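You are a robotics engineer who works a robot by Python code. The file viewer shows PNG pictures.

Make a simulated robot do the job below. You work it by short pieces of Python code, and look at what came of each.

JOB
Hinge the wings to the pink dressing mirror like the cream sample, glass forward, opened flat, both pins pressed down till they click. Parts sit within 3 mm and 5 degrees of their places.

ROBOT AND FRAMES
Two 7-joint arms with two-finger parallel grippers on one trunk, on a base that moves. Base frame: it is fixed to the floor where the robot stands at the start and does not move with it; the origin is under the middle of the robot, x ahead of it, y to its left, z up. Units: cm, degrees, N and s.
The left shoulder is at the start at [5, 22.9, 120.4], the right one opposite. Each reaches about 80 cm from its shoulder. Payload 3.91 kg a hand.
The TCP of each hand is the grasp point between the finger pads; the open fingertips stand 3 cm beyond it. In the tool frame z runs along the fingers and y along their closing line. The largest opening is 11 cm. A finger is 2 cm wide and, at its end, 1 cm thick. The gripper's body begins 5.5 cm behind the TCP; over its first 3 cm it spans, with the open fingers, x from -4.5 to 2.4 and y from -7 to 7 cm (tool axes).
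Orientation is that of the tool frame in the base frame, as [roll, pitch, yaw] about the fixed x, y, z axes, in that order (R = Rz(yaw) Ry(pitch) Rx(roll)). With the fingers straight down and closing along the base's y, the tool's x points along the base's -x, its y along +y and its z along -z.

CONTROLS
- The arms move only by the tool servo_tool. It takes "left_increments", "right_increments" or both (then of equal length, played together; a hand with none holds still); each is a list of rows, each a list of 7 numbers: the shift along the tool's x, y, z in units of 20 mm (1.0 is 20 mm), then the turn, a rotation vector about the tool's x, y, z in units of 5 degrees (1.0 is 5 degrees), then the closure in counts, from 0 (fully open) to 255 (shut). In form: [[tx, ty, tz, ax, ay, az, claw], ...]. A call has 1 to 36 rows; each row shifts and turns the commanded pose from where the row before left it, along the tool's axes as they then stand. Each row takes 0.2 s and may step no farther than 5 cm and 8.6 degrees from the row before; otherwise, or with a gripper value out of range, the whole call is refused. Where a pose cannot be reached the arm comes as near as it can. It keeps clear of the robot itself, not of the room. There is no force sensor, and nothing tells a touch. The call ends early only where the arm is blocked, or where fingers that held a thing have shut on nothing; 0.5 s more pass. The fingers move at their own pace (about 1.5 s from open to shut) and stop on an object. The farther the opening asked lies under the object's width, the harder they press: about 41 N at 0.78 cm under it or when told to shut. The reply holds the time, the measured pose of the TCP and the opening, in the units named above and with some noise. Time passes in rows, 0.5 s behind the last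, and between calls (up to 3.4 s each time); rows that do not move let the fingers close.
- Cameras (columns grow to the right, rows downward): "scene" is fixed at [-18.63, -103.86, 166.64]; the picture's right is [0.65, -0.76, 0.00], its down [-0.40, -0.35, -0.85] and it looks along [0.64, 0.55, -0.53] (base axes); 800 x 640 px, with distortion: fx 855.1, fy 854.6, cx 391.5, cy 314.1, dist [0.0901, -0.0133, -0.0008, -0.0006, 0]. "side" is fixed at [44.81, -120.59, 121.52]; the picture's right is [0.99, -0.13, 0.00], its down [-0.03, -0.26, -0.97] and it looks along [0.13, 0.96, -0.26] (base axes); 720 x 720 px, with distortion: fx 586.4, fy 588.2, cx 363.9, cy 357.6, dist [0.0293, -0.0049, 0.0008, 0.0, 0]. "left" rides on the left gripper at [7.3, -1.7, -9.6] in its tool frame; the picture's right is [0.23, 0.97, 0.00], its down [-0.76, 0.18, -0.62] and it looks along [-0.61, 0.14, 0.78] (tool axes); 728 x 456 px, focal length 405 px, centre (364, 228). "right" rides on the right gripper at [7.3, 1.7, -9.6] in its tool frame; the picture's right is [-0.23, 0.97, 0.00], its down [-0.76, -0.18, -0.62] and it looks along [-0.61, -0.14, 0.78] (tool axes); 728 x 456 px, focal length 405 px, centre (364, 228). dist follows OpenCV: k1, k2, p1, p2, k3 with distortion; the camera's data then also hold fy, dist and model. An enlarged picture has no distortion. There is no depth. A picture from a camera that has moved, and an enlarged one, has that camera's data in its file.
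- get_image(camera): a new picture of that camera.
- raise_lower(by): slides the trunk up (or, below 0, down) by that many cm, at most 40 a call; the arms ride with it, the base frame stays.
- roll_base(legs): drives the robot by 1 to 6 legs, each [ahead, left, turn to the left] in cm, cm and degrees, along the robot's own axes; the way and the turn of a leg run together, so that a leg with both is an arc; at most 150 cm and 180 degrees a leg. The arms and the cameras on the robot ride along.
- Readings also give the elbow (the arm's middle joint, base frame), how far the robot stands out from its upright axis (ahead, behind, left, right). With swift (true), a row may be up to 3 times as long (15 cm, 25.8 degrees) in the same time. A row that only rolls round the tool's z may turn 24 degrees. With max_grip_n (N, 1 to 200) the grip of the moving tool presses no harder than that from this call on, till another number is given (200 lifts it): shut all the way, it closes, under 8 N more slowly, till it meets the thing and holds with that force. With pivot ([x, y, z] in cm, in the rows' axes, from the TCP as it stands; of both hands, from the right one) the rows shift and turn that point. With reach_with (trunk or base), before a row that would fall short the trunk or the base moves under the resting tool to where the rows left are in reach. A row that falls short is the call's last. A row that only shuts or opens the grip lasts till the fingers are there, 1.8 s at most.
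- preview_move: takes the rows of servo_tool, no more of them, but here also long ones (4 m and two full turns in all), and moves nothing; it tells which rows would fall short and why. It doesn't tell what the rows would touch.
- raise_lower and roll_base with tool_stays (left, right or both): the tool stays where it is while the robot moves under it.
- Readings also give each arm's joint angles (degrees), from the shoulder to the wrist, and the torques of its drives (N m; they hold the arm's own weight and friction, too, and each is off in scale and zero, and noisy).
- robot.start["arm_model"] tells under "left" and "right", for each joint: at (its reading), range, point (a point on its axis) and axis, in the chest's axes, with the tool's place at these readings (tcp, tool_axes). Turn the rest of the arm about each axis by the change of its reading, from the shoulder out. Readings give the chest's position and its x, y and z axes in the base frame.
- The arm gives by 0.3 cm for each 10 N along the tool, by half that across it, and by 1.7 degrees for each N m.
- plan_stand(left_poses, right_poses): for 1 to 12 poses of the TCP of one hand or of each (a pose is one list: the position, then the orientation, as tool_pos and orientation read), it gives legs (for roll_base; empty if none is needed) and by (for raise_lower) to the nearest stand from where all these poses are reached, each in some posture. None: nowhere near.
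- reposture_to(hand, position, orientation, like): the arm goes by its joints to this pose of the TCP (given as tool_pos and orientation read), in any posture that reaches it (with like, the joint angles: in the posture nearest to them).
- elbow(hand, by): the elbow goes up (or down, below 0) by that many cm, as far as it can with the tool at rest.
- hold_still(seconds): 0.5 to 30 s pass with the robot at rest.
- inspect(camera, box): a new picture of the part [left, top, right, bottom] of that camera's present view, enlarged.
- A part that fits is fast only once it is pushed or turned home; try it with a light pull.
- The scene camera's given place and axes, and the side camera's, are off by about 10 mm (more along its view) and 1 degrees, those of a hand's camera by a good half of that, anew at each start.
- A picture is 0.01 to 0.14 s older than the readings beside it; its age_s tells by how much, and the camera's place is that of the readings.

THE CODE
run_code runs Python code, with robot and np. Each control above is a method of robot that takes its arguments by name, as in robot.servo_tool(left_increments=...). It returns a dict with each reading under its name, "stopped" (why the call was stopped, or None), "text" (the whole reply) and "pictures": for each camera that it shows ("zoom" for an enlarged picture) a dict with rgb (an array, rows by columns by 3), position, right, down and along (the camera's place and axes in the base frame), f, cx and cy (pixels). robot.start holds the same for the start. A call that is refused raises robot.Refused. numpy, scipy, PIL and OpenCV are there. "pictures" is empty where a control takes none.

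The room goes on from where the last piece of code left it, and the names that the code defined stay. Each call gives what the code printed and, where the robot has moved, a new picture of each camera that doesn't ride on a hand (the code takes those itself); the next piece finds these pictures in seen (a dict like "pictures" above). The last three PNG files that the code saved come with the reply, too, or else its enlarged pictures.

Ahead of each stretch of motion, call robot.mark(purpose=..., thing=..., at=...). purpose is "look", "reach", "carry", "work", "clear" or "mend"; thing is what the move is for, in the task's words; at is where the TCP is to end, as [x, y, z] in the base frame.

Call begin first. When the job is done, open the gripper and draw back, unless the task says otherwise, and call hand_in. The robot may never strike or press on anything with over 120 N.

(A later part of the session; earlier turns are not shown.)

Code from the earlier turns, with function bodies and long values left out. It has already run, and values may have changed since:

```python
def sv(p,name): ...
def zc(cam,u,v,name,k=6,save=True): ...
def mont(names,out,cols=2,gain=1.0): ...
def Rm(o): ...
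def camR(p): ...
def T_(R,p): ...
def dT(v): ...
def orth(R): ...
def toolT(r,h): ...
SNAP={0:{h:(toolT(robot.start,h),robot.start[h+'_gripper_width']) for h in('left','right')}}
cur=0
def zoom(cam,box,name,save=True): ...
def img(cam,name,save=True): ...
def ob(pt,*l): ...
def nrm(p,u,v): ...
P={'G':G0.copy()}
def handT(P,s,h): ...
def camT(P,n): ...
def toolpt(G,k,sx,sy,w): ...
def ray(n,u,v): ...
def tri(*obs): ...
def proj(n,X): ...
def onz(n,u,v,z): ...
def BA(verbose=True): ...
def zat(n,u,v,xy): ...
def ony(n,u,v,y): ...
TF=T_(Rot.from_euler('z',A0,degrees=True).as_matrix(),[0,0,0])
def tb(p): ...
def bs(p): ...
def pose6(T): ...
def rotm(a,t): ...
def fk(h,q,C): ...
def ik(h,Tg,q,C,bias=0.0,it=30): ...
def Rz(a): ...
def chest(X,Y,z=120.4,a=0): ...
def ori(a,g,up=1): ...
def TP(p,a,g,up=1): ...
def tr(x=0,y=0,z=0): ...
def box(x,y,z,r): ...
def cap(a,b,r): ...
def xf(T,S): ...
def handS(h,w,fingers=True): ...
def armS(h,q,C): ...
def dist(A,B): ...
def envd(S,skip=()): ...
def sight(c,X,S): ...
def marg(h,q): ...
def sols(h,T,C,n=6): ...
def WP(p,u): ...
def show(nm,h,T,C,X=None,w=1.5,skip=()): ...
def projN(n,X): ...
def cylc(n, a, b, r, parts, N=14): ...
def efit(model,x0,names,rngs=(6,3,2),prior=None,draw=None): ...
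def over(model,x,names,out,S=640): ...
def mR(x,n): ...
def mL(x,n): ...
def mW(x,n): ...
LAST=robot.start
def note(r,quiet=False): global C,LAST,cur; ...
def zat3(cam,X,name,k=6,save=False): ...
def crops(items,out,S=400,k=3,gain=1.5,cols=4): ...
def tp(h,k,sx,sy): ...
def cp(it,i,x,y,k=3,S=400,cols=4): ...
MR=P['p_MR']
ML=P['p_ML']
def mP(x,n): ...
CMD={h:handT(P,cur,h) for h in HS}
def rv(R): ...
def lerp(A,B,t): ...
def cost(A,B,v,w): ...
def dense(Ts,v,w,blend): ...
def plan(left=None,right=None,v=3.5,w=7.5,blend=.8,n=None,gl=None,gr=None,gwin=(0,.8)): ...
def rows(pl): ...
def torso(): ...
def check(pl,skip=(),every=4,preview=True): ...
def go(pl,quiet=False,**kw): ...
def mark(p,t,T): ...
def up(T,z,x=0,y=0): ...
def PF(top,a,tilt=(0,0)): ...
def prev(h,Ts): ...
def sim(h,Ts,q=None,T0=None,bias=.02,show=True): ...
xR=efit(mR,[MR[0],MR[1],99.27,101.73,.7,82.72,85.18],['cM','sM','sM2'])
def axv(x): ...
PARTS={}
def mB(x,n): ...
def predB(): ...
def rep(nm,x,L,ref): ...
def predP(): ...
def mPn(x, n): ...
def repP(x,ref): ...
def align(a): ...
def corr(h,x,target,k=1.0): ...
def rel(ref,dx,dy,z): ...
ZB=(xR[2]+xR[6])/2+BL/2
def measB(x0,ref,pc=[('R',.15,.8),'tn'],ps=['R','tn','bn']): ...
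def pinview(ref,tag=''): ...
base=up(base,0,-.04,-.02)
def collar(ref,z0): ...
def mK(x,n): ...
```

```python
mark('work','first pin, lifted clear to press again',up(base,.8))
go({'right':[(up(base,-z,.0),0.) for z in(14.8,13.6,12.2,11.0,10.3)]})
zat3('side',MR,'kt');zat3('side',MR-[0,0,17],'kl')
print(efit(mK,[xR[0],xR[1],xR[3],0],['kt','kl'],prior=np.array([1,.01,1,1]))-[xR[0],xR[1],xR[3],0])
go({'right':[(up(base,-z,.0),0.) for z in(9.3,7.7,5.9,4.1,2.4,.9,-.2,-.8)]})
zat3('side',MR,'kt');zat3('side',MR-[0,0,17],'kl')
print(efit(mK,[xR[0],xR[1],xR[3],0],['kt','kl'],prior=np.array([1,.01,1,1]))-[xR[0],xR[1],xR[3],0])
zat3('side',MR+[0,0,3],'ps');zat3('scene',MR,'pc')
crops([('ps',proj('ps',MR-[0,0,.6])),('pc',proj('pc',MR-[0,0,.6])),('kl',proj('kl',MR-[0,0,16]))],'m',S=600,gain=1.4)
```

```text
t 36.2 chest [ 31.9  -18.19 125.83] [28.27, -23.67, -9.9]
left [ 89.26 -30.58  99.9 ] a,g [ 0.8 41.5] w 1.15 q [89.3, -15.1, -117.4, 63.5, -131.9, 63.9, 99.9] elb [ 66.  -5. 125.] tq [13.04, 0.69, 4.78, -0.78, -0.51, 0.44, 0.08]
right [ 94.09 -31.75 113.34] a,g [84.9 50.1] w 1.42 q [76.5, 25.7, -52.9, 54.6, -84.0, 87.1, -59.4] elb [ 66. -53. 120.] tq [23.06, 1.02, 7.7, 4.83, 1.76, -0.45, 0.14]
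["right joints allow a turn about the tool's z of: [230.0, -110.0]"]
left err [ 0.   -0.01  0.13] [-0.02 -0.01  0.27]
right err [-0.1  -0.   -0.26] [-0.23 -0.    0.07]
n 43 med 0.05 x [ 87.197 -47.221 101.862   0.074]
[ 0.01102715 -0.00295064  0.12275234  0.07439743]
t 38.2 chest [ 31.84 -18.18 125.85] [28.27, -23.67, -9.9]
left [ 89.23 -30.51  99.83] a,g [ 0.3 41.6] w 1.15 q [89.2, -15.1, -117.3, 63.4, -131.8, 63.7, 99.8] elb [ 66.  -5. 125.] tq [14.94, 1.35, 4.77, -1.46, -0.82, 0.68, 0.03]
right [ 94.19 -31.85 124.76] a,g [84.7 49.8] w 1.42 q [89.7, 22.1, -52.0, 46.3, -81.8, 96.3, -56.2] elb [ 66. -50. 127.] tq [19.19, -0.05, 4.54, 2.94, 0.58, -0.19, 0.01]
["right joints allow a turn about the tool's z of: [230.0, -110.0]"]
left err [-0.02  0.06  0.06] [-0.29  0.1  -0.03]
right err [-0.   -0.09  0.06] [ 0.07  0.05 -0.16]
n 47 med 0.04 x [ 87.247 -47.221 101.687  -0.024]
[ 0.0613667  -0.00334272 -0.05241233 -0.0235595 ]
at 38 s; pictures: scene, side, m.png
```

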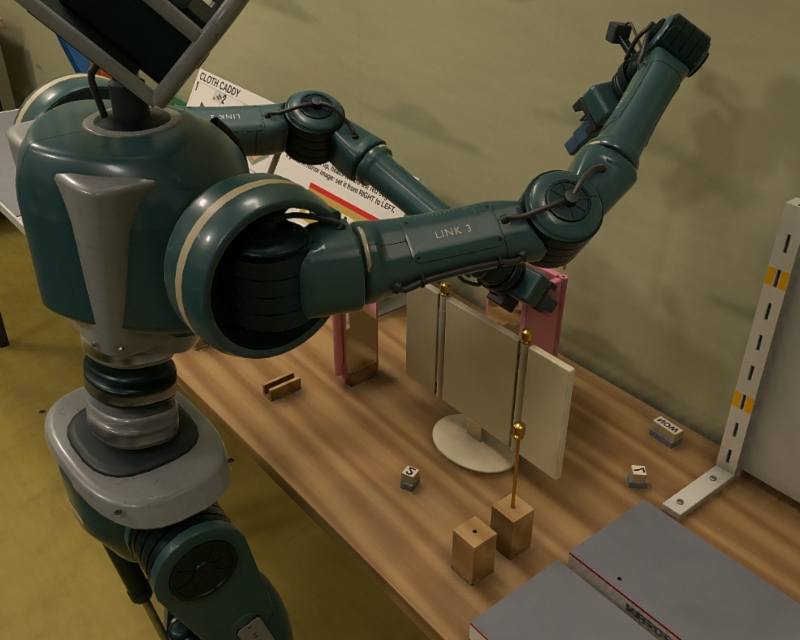

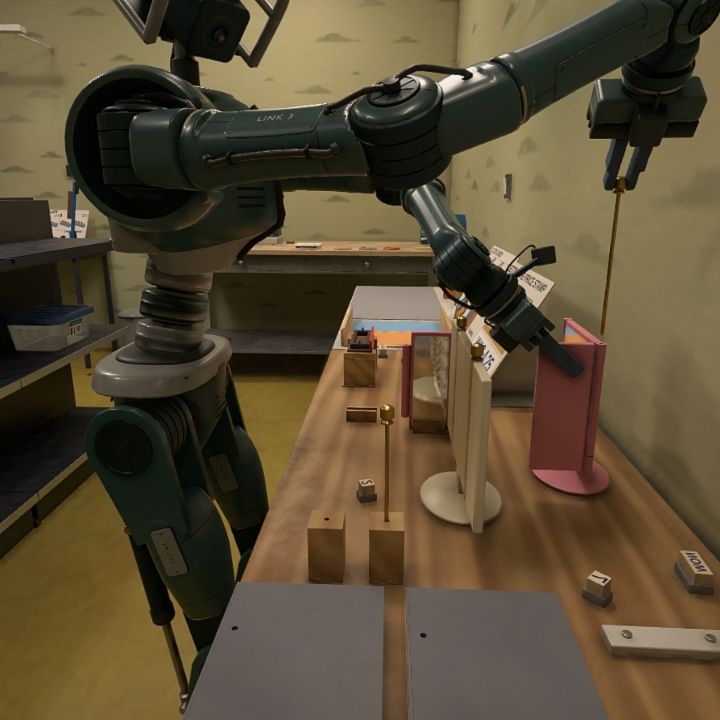

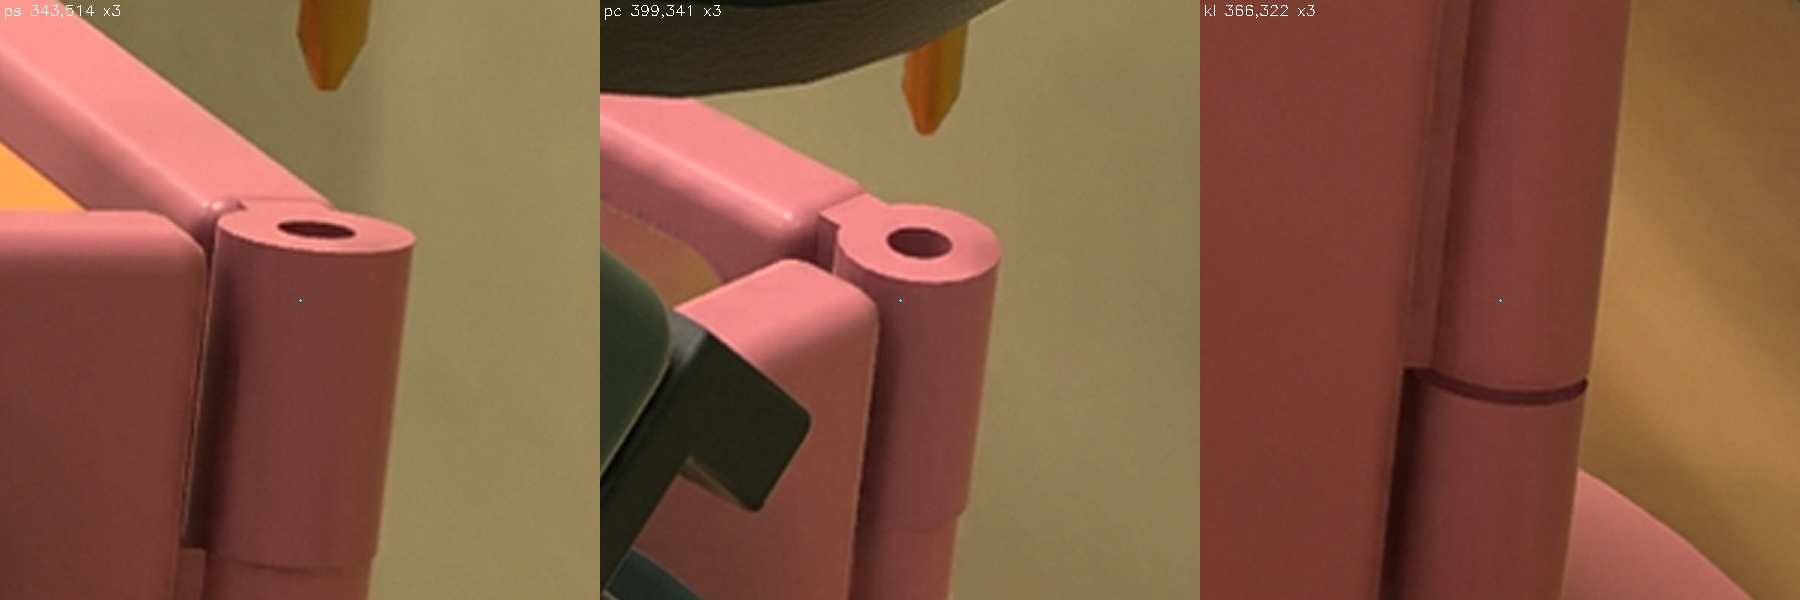

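```python
def mK2(x,n):return cylc(n,[x[0],x[1],99.27],[x[0],x[1],101.74],.7,['R','tn'])
k=efit(mK2,xR[:2],['ps','pc']);xR2=xR.copy();xR2[:2]=k;print('knuckle shift',TF[:3,:3].T@np.r_[k-xR[:2],0])
xB=measB(np.r_[rel(xR,0,0,ZB+.04),0,0],xR2,pc=[('R',.25,.95)],ps=[('R',.05,.95),'bn'])
tip=tri(('ps',343+27/3,514+(89-300)/3),('pc',399+27/3,341+(133-300)/3))
PARTS.update(ps=(.6,9),pc=(.42,.8))
xP=efit(mPn,np.r_[tip[0],0,0],['ps','pc'],rngs=(4,3,2),prior=np.array([1,1,1,.002,.002]));repP(xP,xR2)
```

```text
n 46 med 0.03 x [ 87.172 -47.356]
knuckle shift [ 0.01185878 -0.1382454   0.        ]
n 36 med 0.16 x [ 87.182 -47.271  99.098  -0.004  -0.003]
barrel top [-0.006  0.086 99.098] bottom [ 0.049  0.136 85.119]
n 98 med 0.03 x [ 87.16  -47.308 102.839   0.     -0.   ]
pin tip [ -0.021   0.045 102.839] head [ -0.012   0.041 123.539]
at 38 s; pictures: o1.png
```

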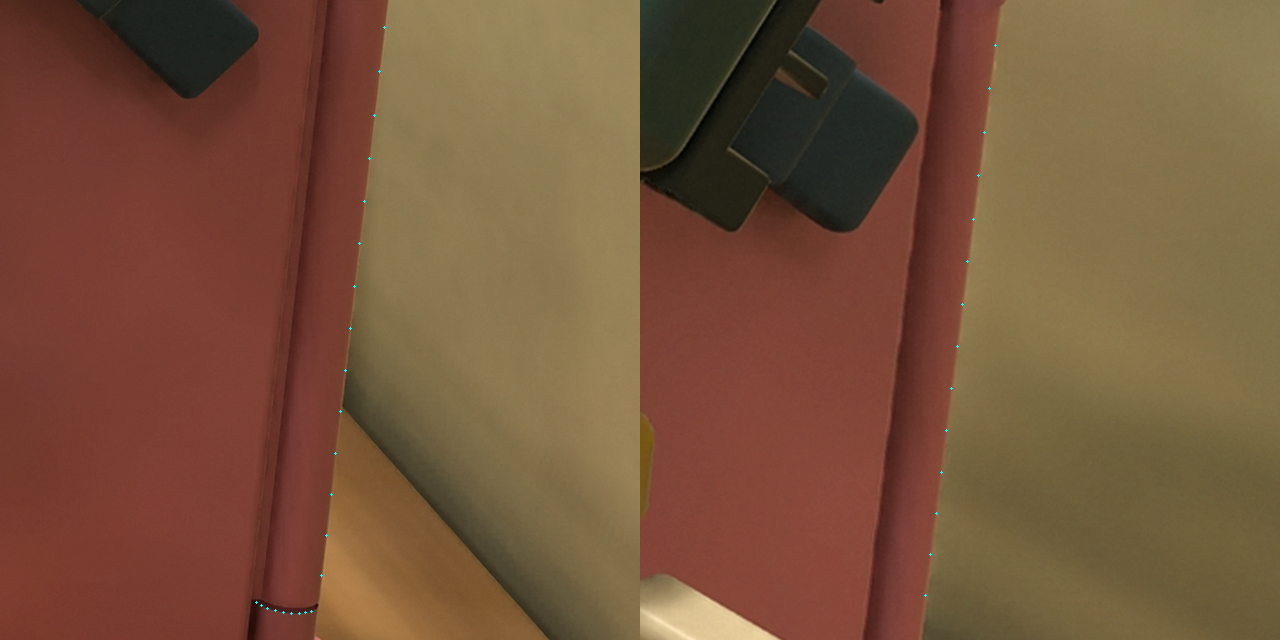

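```python
base2=up(base,0,0,-.12);tL=up(CMD['left'],-.06,-.02,-.12)
mark('work','first pin into the right hinge',up(base2,-18.8))
zs=(-.35,.1,.5,1.1,1.8,2.3,2.7,3.1,3.7,4.5)
go({'right':[(up(base2,-z),0.) for z in zs],'left':[(tL,0.) for z in zs]})
if (SNAP[cur]['right'][0][2,3]-CMD['right'][2,3])<.7:
    go({'right':[(up(base2,-z,.1*min(1,(z-4)/8)),0.) for z in(5.5,7,8.7,10.4,12.1,13.7,15.1,16.1,16.8,17.4,18,18.6,19.2,19.7,20.1,20.45,20.45)]})
pinview(xR2)
```

```text
t 40.6 chest [ 31.84 -18.18 125.85] [28.27, -23.67, -9.9]
left [ 89.07 -30.73  99.8 ] a,g [ 0.8 41.5] w 1.15 q [89.1, -15.5, -117.4, 63.0, -131.7, 63.9, 99.6] elb [ 66.  -5. 124.] tq [14.8, 0.15, 5.22, -0.97, -0.83, 0.3, 0.1]
right [ 94.06 -31.79 119.47] a,g [84.8 49.8] w 1.42 q [83.0, 24.8, -52.5, 51.9, -82.3, 91.7, -57.1] elb [ 66. -52. 123.] tq [19.07, 0.07, 4.75, 2.86, 0.56, -0.18, -0.05]
["left joints allow a turn about the tool's z of: [280.0, -90.0]", "right joints allow a turn about the tool's z of: [230.0, -110.0]"]
left err [-0.16 -0.05  0.09] [ 0.04 -0.01  0.25]
right err [-0.13  0.08  0.07] [ 0.07  0.05 -0.06]
t 44.1 chest [ 31.6  -18.09 125.83] [28.27, -23.68, -9.9]
left [ 89.05 -30.75  99.82] a,g [ 0.2 41.6] w 1.15 q [88.9, -15.4, -117.3, 62.6, -131.6, 63.5, 99.3] elb [ 66.  -5. 124.] tq [14.76, -1.23, 5.46, 0.32, -0.71, 0.63, 0.05]
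right [ 94.26 -31.86 104.95] a,g [84.3 48.9] w 1.42 q [68.0, 25.1, -52.6, 52.1, -85.4, 80.5, -67.0] elb [ 64. -52. 116.] tq [3.25, 1.11, -1.83, -0.34, -2.51, 0.19, -0.1]
["right joints allow a turn about the tool's z of: [240.0, -100.0]"]
left err [-0.18 -0.06  0.11] [-0.35  0.1  -0.  ]
right err [-0.03  0.02  1.5 ] [ 0.92 -0.63  0.12]
at 44 s; pictures: scene, side, m.png
```

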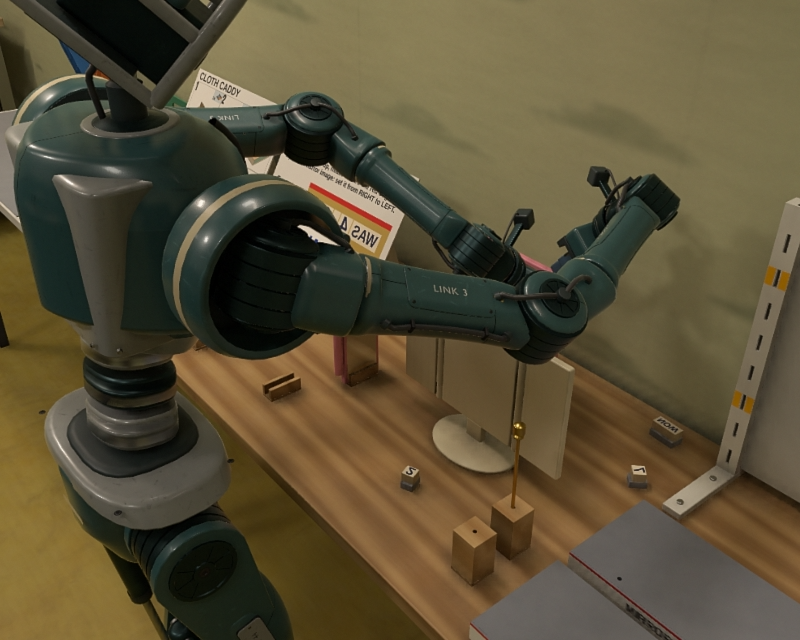

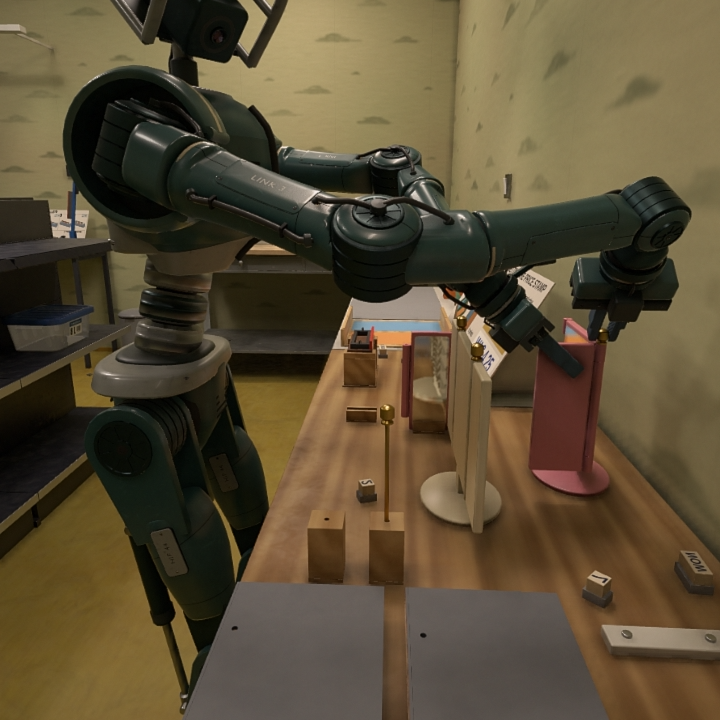

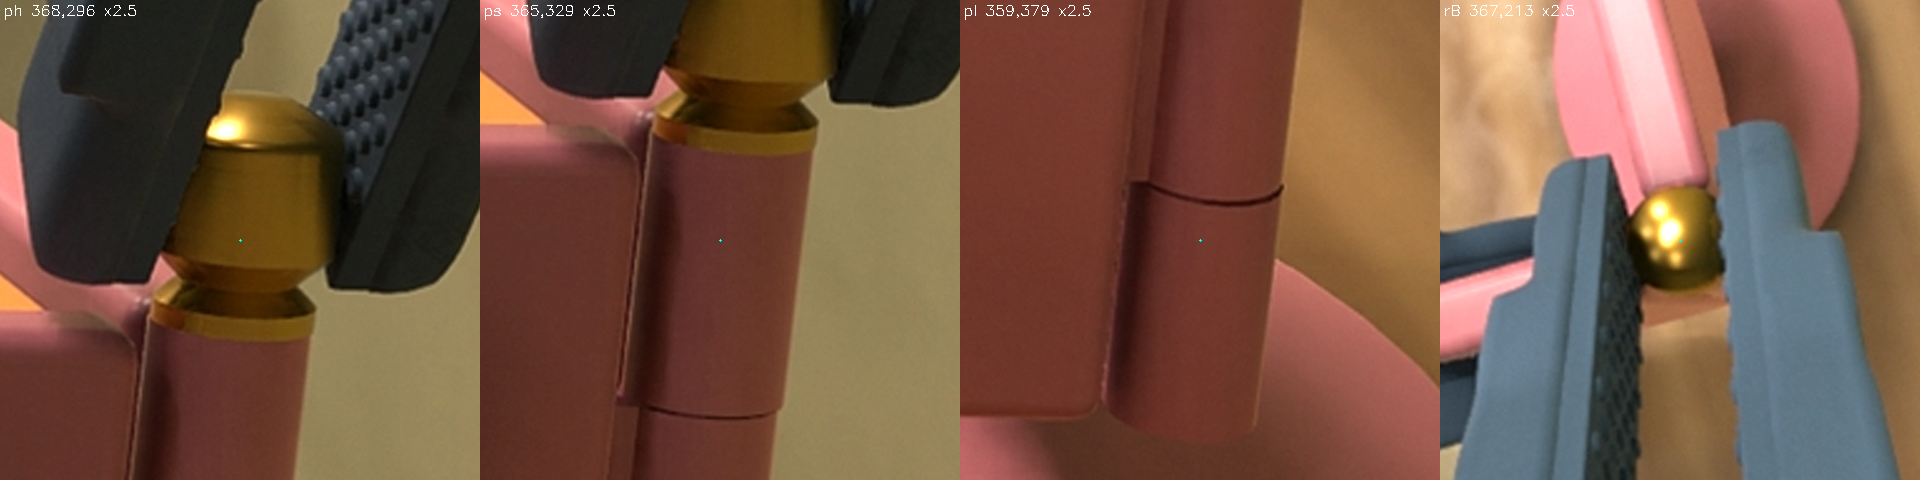

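```python
mark('work','first pin, light pull',up(base2,-18.0))
go({'right':[(up(base2,-z,.0),0.) for z in(19.6,18.9,18.4,18.0)]})
pinview(xR2)
```

```text
t 45.4 chest [ 31.86 -18.13 125.72] [28.27, -23.67, -9.9]
left [ 89.12 -30.74  99.82] a,g [ 0.6 41.6] w 1.15 q [89.2, -15.4, -117.2, 63.2, -131.6, 64.0, 99.7] elb [ 66.  -5. 124.] tq [13.25, -0.37, 4.76, -1.12, -0.74, 0.22, 0.1]
right [ 94.34 -31.88 105.6 ] a,g [84.9 50. ] w 1.44 q [68.9, 25.2, -53.1, 52.9, -85.7, 81.5, -65.3] elb [ 65. -52. 117.] tq [23.34, 1.25, 7.68, 5.55, 1.66, -0.32, 0.18]
["right joints allow a turn about the tool's z of: [240.0, -100.0]"]
left err [-0.12 -0.06  0.11] [-0.16  0.1   0.22]
right err [ 0.15 -0.01 -0.3 ] [-0.13  0.06  0.04]
at 45 s; pictures: scene, side, m.png
```

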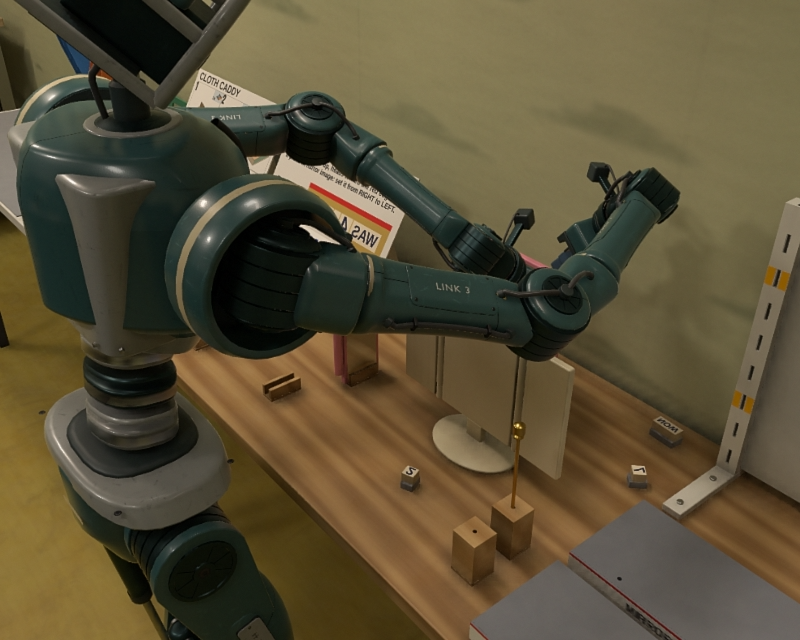

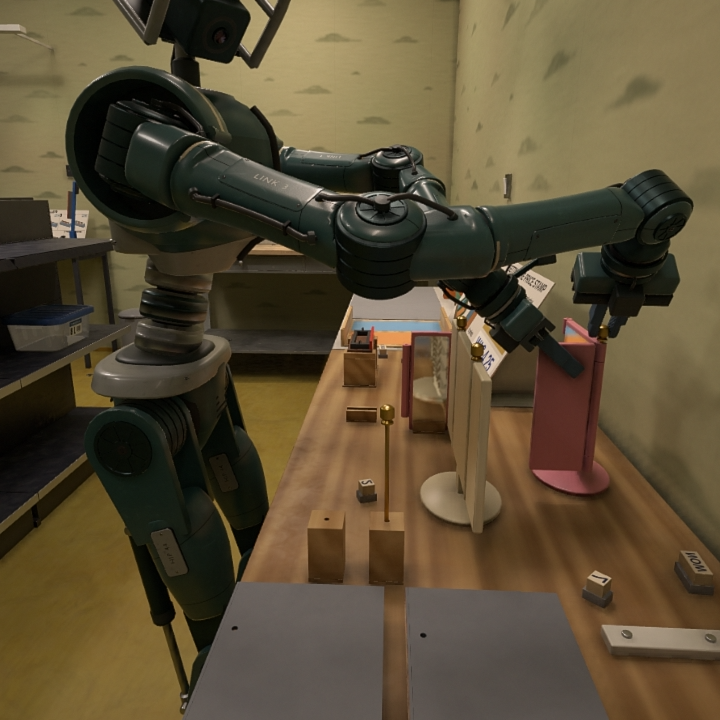

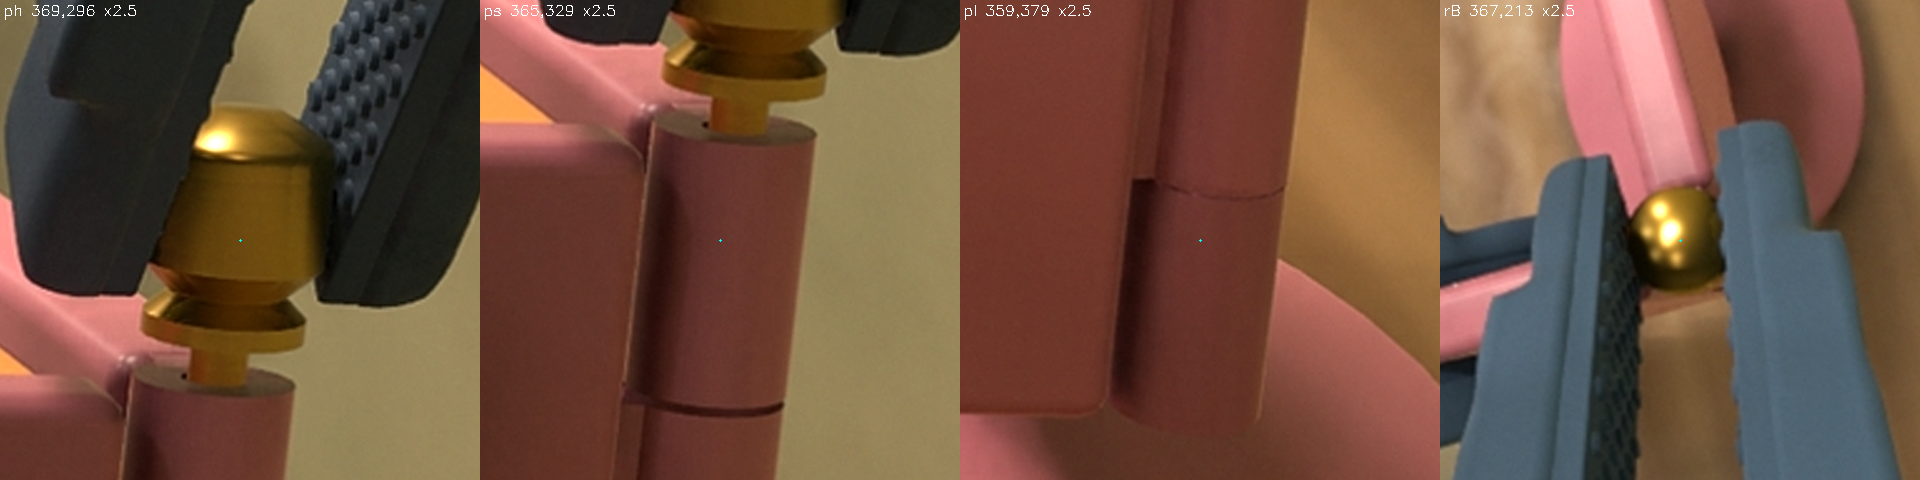

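```python
mark('work','first pin, lifted clear to press again',up(base2,.6))
go({'right':[(up(base2,-z,.0),0.) for z in(17.2,15.9,14.2,12.4,10.6,8.8,7,5.2,3.4,1.8,.5,-.3,-.6)]})
def remeasure():
    global xR2,xB,xP
    zat3('side',MR+[0,0,3],'ps');zat3('scene',MR,'pc');zat3('side',MR-[0,0,17],'kl')
    k=efit(mK2,xR2[:2],['ps','pc']);xR2=xR.copy();xR2[:2]=k;print('knuckle shift',TF[:3,:3].T@np.r_[k-xR[:2],0])
    xB=measB(np.r_[rel(xR2,0,0,ZB),0,0],xR2,pc=[('R',.25,.95)],ps=[('R',.05,.95),'bn'])
    PARTS.update(ps=(.6,9),pc=(.42,.8))
    xP=efit(mPn,np.r_[k,102.64,0,0],['ps','pc'],rngs=(7,4,2),prior=np.array([1,1,1,.002,.002]));repP(xP,xR2)
    crops([('ps',proj('ps',MR-[0,0,.6])),('pc',proj('pc',MR-[0,0,.6])),('kl',proj('kl',MR-[0,0,16]))],'m',S=600,gain=1.4)
remeasure()
```

```text
t 48.4 chest [ 31.82 -18.15 125.72] [28.27, -23.67, -9.9]
left [ 89.11 -30.71  99.78] a,g [ 0.4 41.4] w 1.15 q [89.1, -15.3, -117.3, 63.1, -131.8, 63.8, 99.8] elb [ 66.  -5. 124.] tq [14.7, 1.25, 5.07, -1.24, -0.73, 0.67, 0.01]
right [ 94.28 -31.75 124.48] a,g [85.  49.8] w 1.44 q [89.2, 22.2, -51.6, 46.9, -82.2, 96.3, -56.0] elb [ 67. -51. 127.] tq [19.37, 0.74, 4.71, 3.22, 0.61, -0.14, 0.0]
["right joints allow a turn about the tool's z of: [230.0, -110.0]"]
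left err [-0.13 -0.02  0.07] [-0.29 -0.1   0.07]
right err [ 0.09  0.13 -0.02] [0.08 0.12 0.  ]
n 46 med 0.04 x [ 87.126 -47.503]
knuckle shift [-0.0070055  -0.29165194  0.        ]
n 36 med 0.23 x [ 87.088 -47.424  99.105  -0.007  -0.005]
barrel top [-0.052  0.071 99.105] bottom [ 0.031  0.152 85.125]
n 57 med 0.04 x [ 86.986 -47.522 102.64   -0.001   0.001]
pin tip [ -0.134  -0.043 102.64 ] head [ -0.159  -0.037 123.34 ]
at 48 s; pictures: scene, side, o1.png, m.png
```

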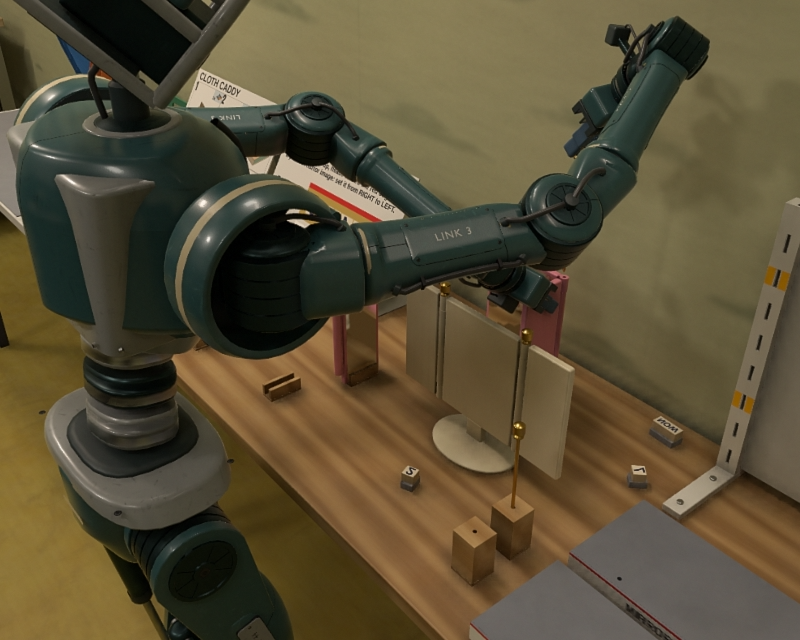

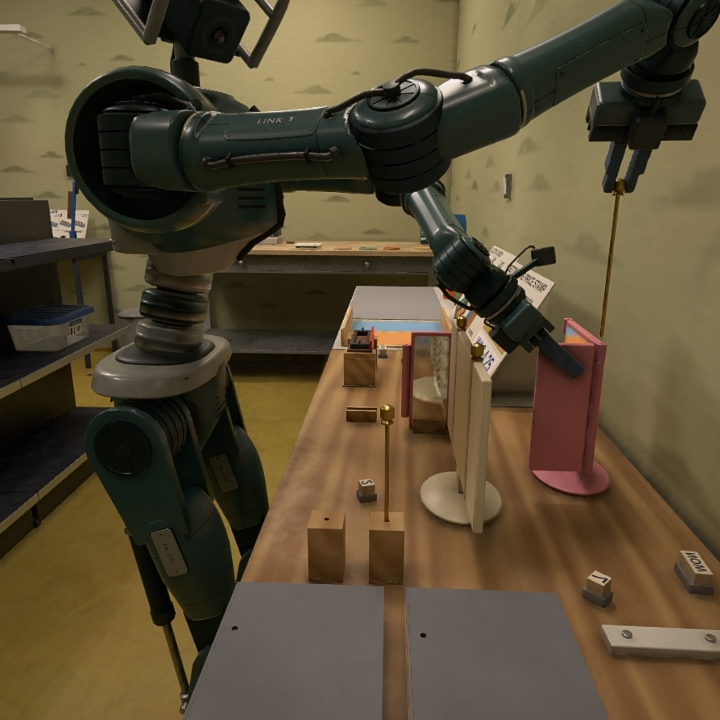

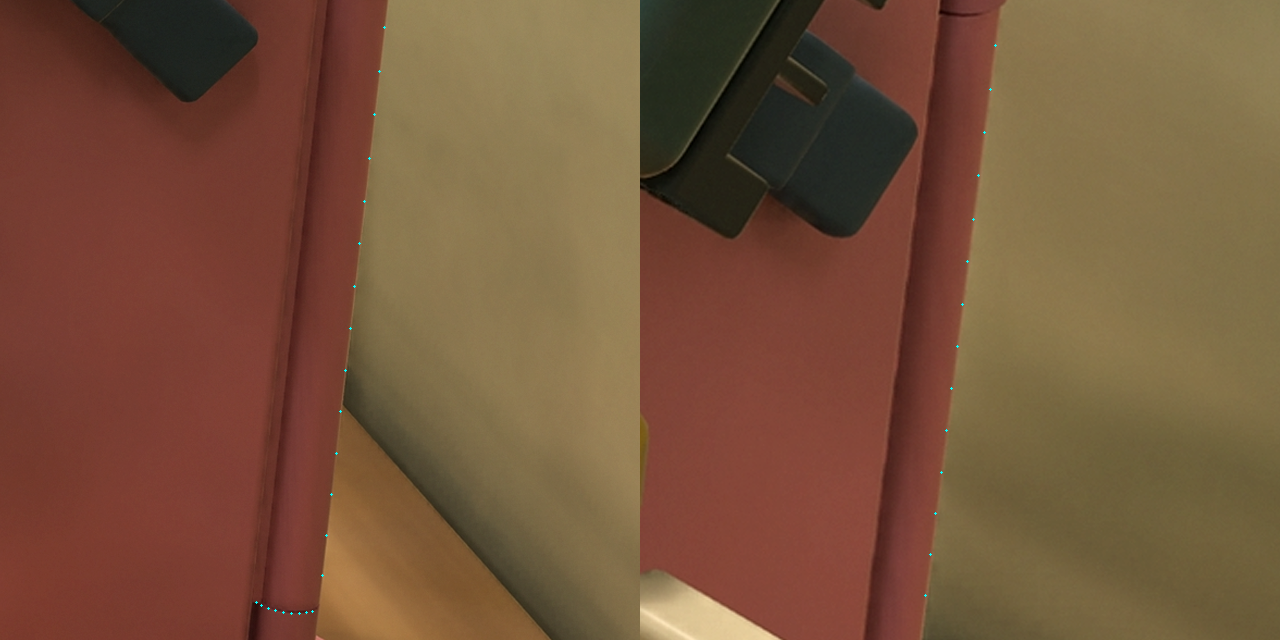

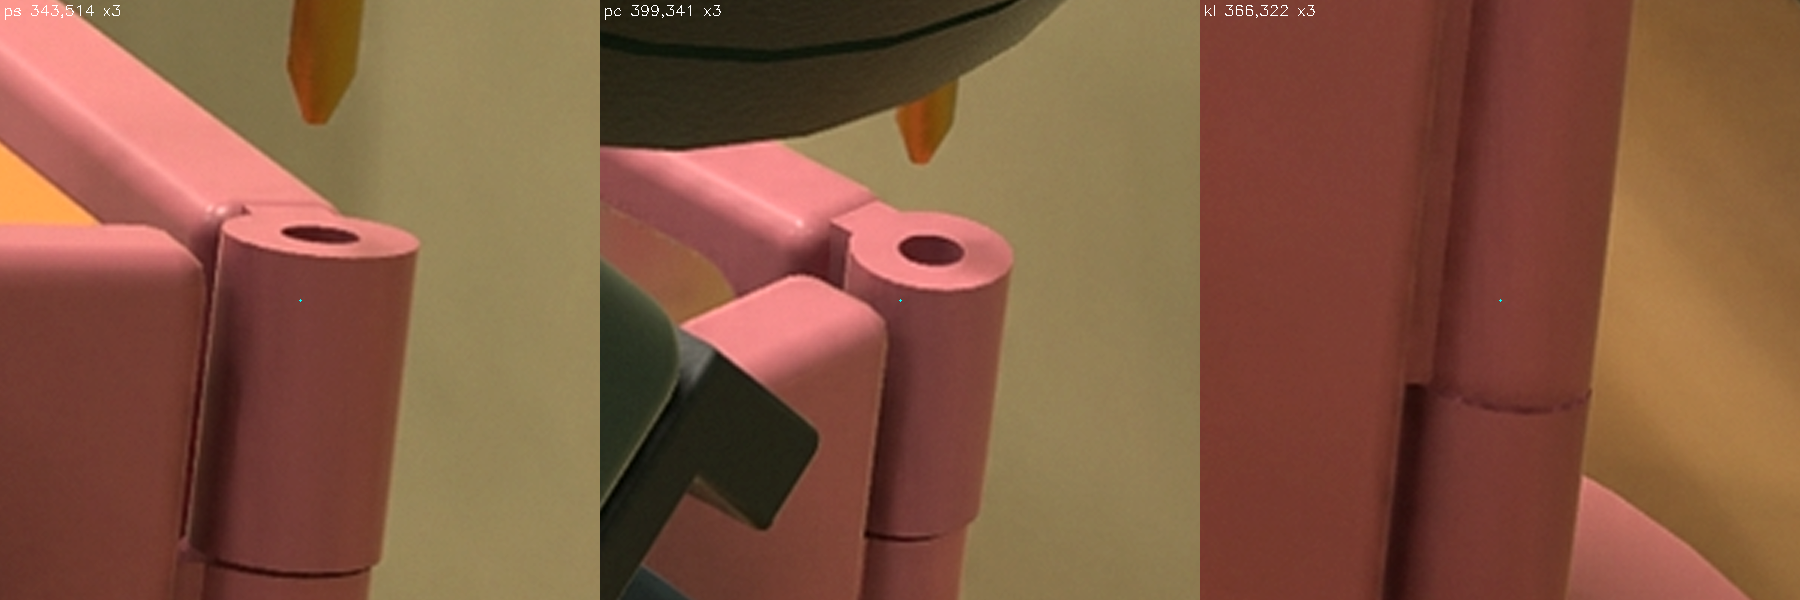

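```python
xP=efit(mPn,np.r_[xP[:3],.012,.010],['ps','pc'],rngs=(6,4,2),prior=np.array([1,1,1,.02,.001]));repP(xP,xR2)
tL=corr('left',xB,np.r_[xR2[:2],xB[2]+.02],k=.8)
base3=corr('right',xP,np.r_[xR2[:2],xP[2]-.6],k=.8)
zs=(-.3,.1,.5,1.1,1.8,2.3,2.7,3.1,3.7,4.5)
mark('work','first pin into the right hinge',up(base3,-18.8))
go({'right':[(up(base3,-z),0.) for z in zs],'left':[(tL,0.) for z in zs]})
LOG=[]
def step(B,zs,dx=0,ref=None):
    global LAST
    import io,contextlib
    with contextlib.redirect_stdout(io.StringIO()):r=go({'right':[(up(B,-z,dx),0.) for z in zs]},quiet=True)
    n=f'st{cur}';zat3('side',np.r_[ref[:2],101],n);LOG.append((n,proj(n,np.r_[ref[:2],101.9])))
    print(cur,r['stopped'],zs[-1],'z',r['right_tool_pos'][2],'err',round(r['right_tool_pos'][2]-CMD['right'][2,3],2),'tq',r['right_joint torques'],'L',r['left_joint torques'][0])
if (SNAP[cur]['right'][0][2,3]-CMD['right'][2,3])<.7:
    step(base3,(5.5,7,8.7,10.4,12.1,13.7,15.1,16.1,16.8,17.4,18,18.5,18.9),.05,xR2)
    for z in(19.1,19.3,19.5):step(base3,(z,),.05,xR2)
crops(LOG,'m',gain=1.4)
```

```text
n 85 med 0.02 x [ 87.105 -47.314 102.587   0.004   0.01 ]
pin tip [ -0.055   0.183 102.587] head [ -0.007   0.402 123.286]
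t 50.8 chest [ 31.82 -18.15 125.73] [28.27, -23.67, -9.9]
left [ 89.14 -30.73  99.83] a,g [ 0.1 41.6] w 1.15 q [89.1, -15.4, -117.2, 63.0, -131.7, 63.7, 99.6] elb [ 66.  -5. 124.] tq [14.63, 0.06, 5.47, -1.22, -0.79, 0.45, 0.13]
right [ 94.2  -32.22 119.22] a,g [85.  49.1] w 1.43 q [82.8, 24.8, -51.7, 51.3, -82.2, 92.1, -57.8] elb [ 66. -52. 123.] tq [18.29, 0.37, 5.13, 3.07, 0.19, -0.24, -0.13]
["left joints allow a turn about the tool's z of: [280.0, -90.0]", "right joints allow a turn about the tool's z of: [230.0, -110.0]"]
left err [-0.15  0.03  0.07] [-0.09 -0.17 -0.1 ]
right err [-0.01  0.02 -0.17] [0.29 0.17 0.  ]
23 None 18.9 z 105.57 err 0.58 tq [12.61, 2.66, 2.46, 0.77, -1.42, 0.05, -0.04] L 15.21
24 None 19.1 z 105.32 err 0.53 tq [13.41, 2.0, 2.65, 1.01, -1.06, 0.0, -0.06] L 15.18
25 None 19.3 z 105.18 err 0.59 tq [12.89, 2.48, 2.72, 0.63, -1.39, 0.05, -0.1] L 14.84
26 None 19.5 z 104.87 err 0.48 tq [12.72, 2.54, 2.71, 0.77, -1.47, -0.2, -0.15] L 14.79
at 55 s; pictures: scene, side, m.png
```

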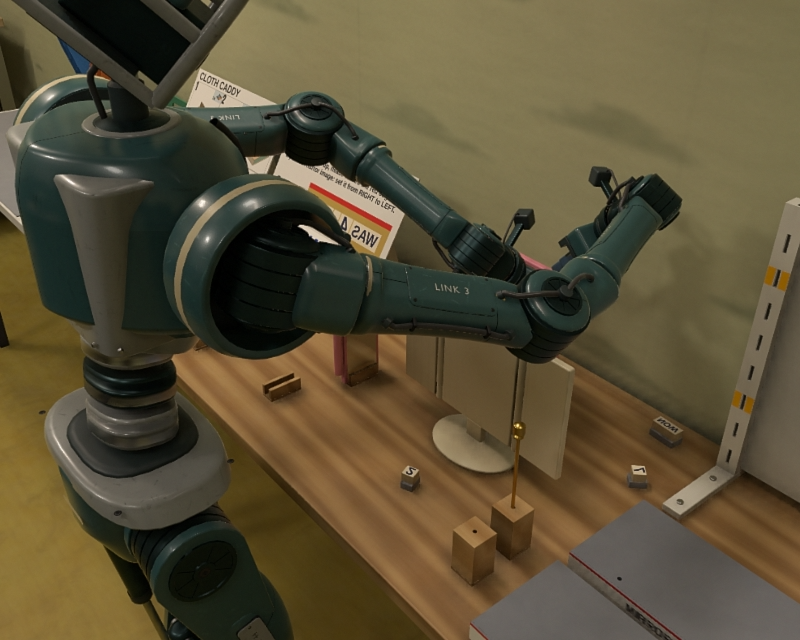

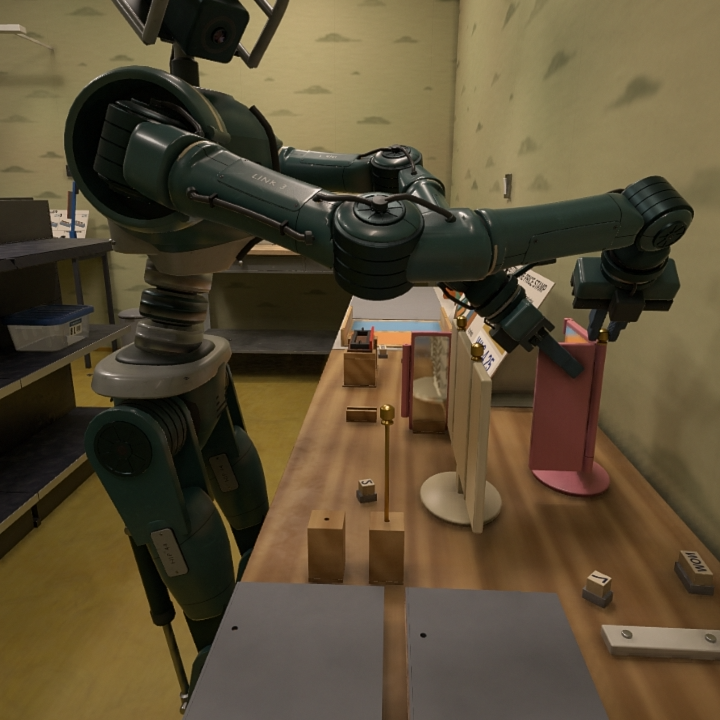

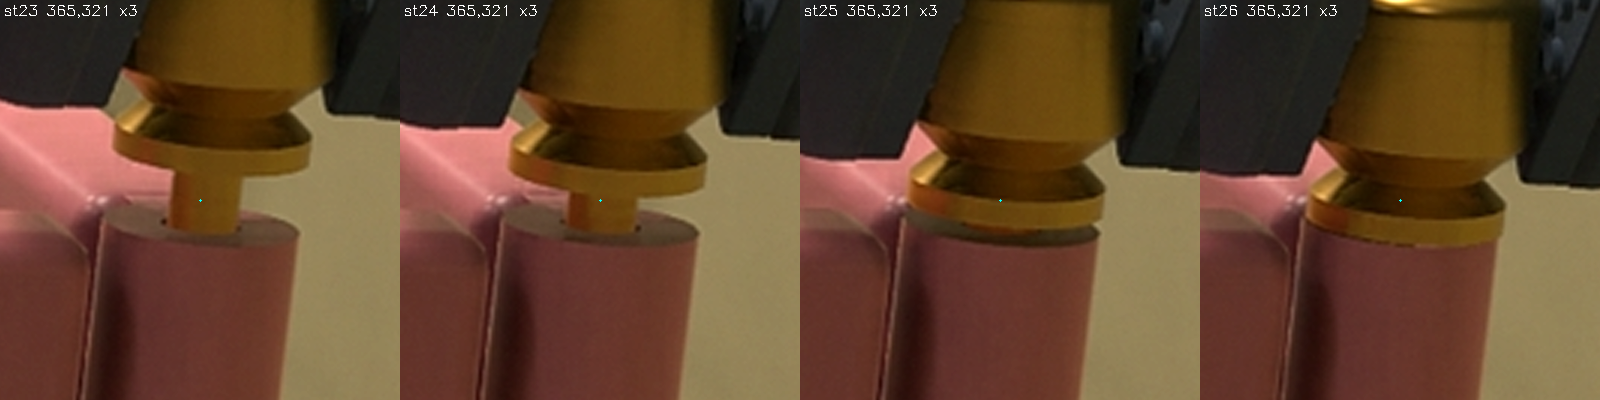

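```python
LOG=[]
step(base3,(20.0,20.4,20.6),.1,xR2)
L0=CMD['left'].copy()
mark('work','first pin and wing, light pull',up(base3,-18.8))
zs=(19.8,19.2,18.8)
go({'right':[(up(base3,-z),0.) for z in zs],'left':[(up(L0,0,-d),0.) for d in(0,.12,.25)]})
pinview(xR2)
```

```text
27 None 20.6 z 104.84 err 1.55 tq [2.65, 2.36, -2.0, -2.13, -3.51, -0.01, -0.29] L 14.79
t 56.9 chest [ 31.89 -18.22 125.69] [28.28, -23.67, -9.9]
left [ 89.07 -30.72  99.82] a,g [ 0.  41.4] w 1.15 q [89.3, -15.1, -117.2, 63.6, -132.0, 63.7, 99.9] elb [ 66.  -5. 125.] tq [14.12, 1.56, 4.62, -0.35, -0.37, 1.06, 0.25]
right [ 94.18 -32.11 104.97] a,g [84.6 48.9] w 1.43 q [68.4, 26.1, -53.9, 53.2, -84.0, 80.2, -66.5] elb [ 64. -53. 116.] tq [18.63, 2.67, 5.38, 3.18, -0.12, -0.15, 0.11]
["left joints allow a turn about the tool's z of: [280.0, -90.0]", "right joints allow a turn about the tool's z of: [240.0, -100.0]"]
left err [0.03 0.03 0.06] [-0.09 -0.37 -0.2 ]
right err [-0.03  0.14 -0.12] [ 0.46 -0.22  0.08]
at 57 s; pictures: scene, side, m.png
```

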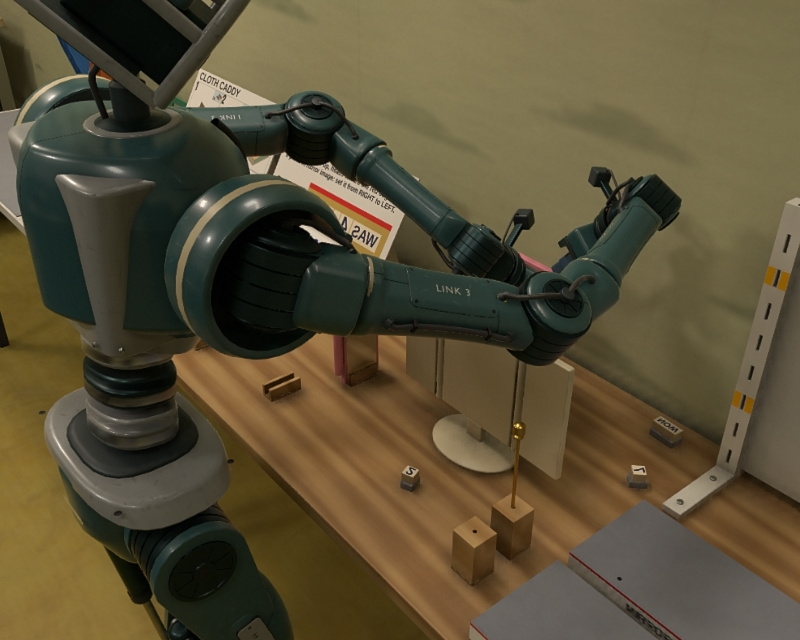

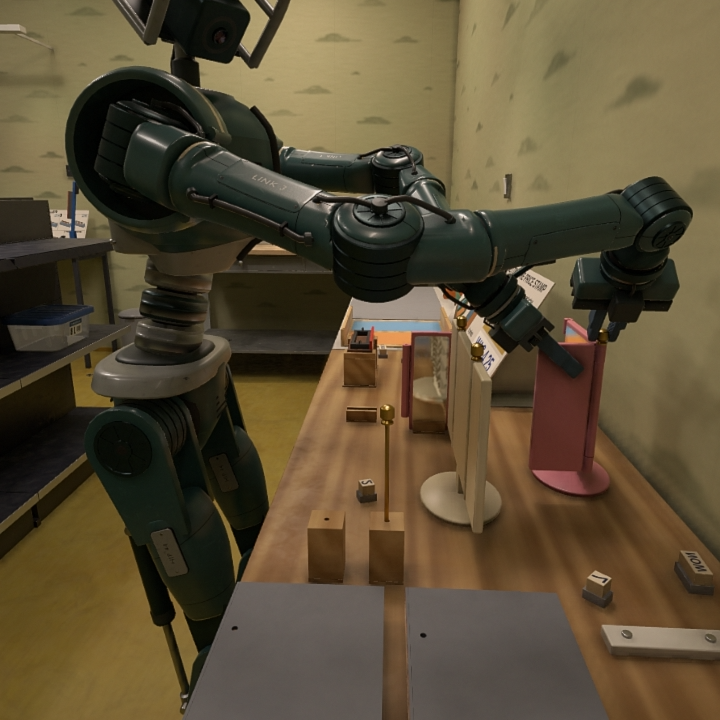

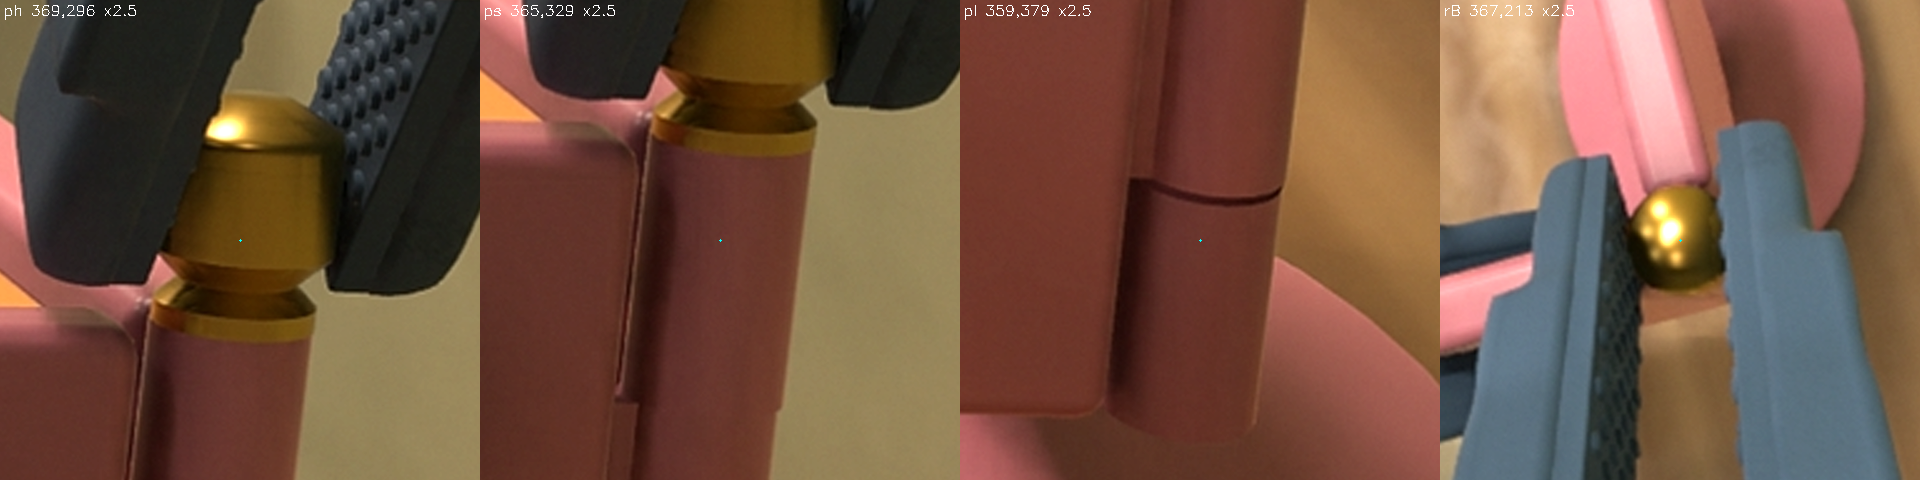

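```python
step(base3,(18.6,),0,xR2)
crops(LOG,'m',gain=1.4)
zat3('side',ML,'kt');zat3('left',P['p_MLl'],'kl');img('right','rB',False)
crops([('kt',proj('kt',ML)),('kl',proj('kl',P['p_MLl']))],'m2')
```

```text
29 None 18.6 z 105.08 err -0.21 tq [20.38, 2.65, 6.37, 3.59, 0.44, -0.12, 0.12] L 14.53
at 57 s; pictures: scene, side, m.png, m2.png
```

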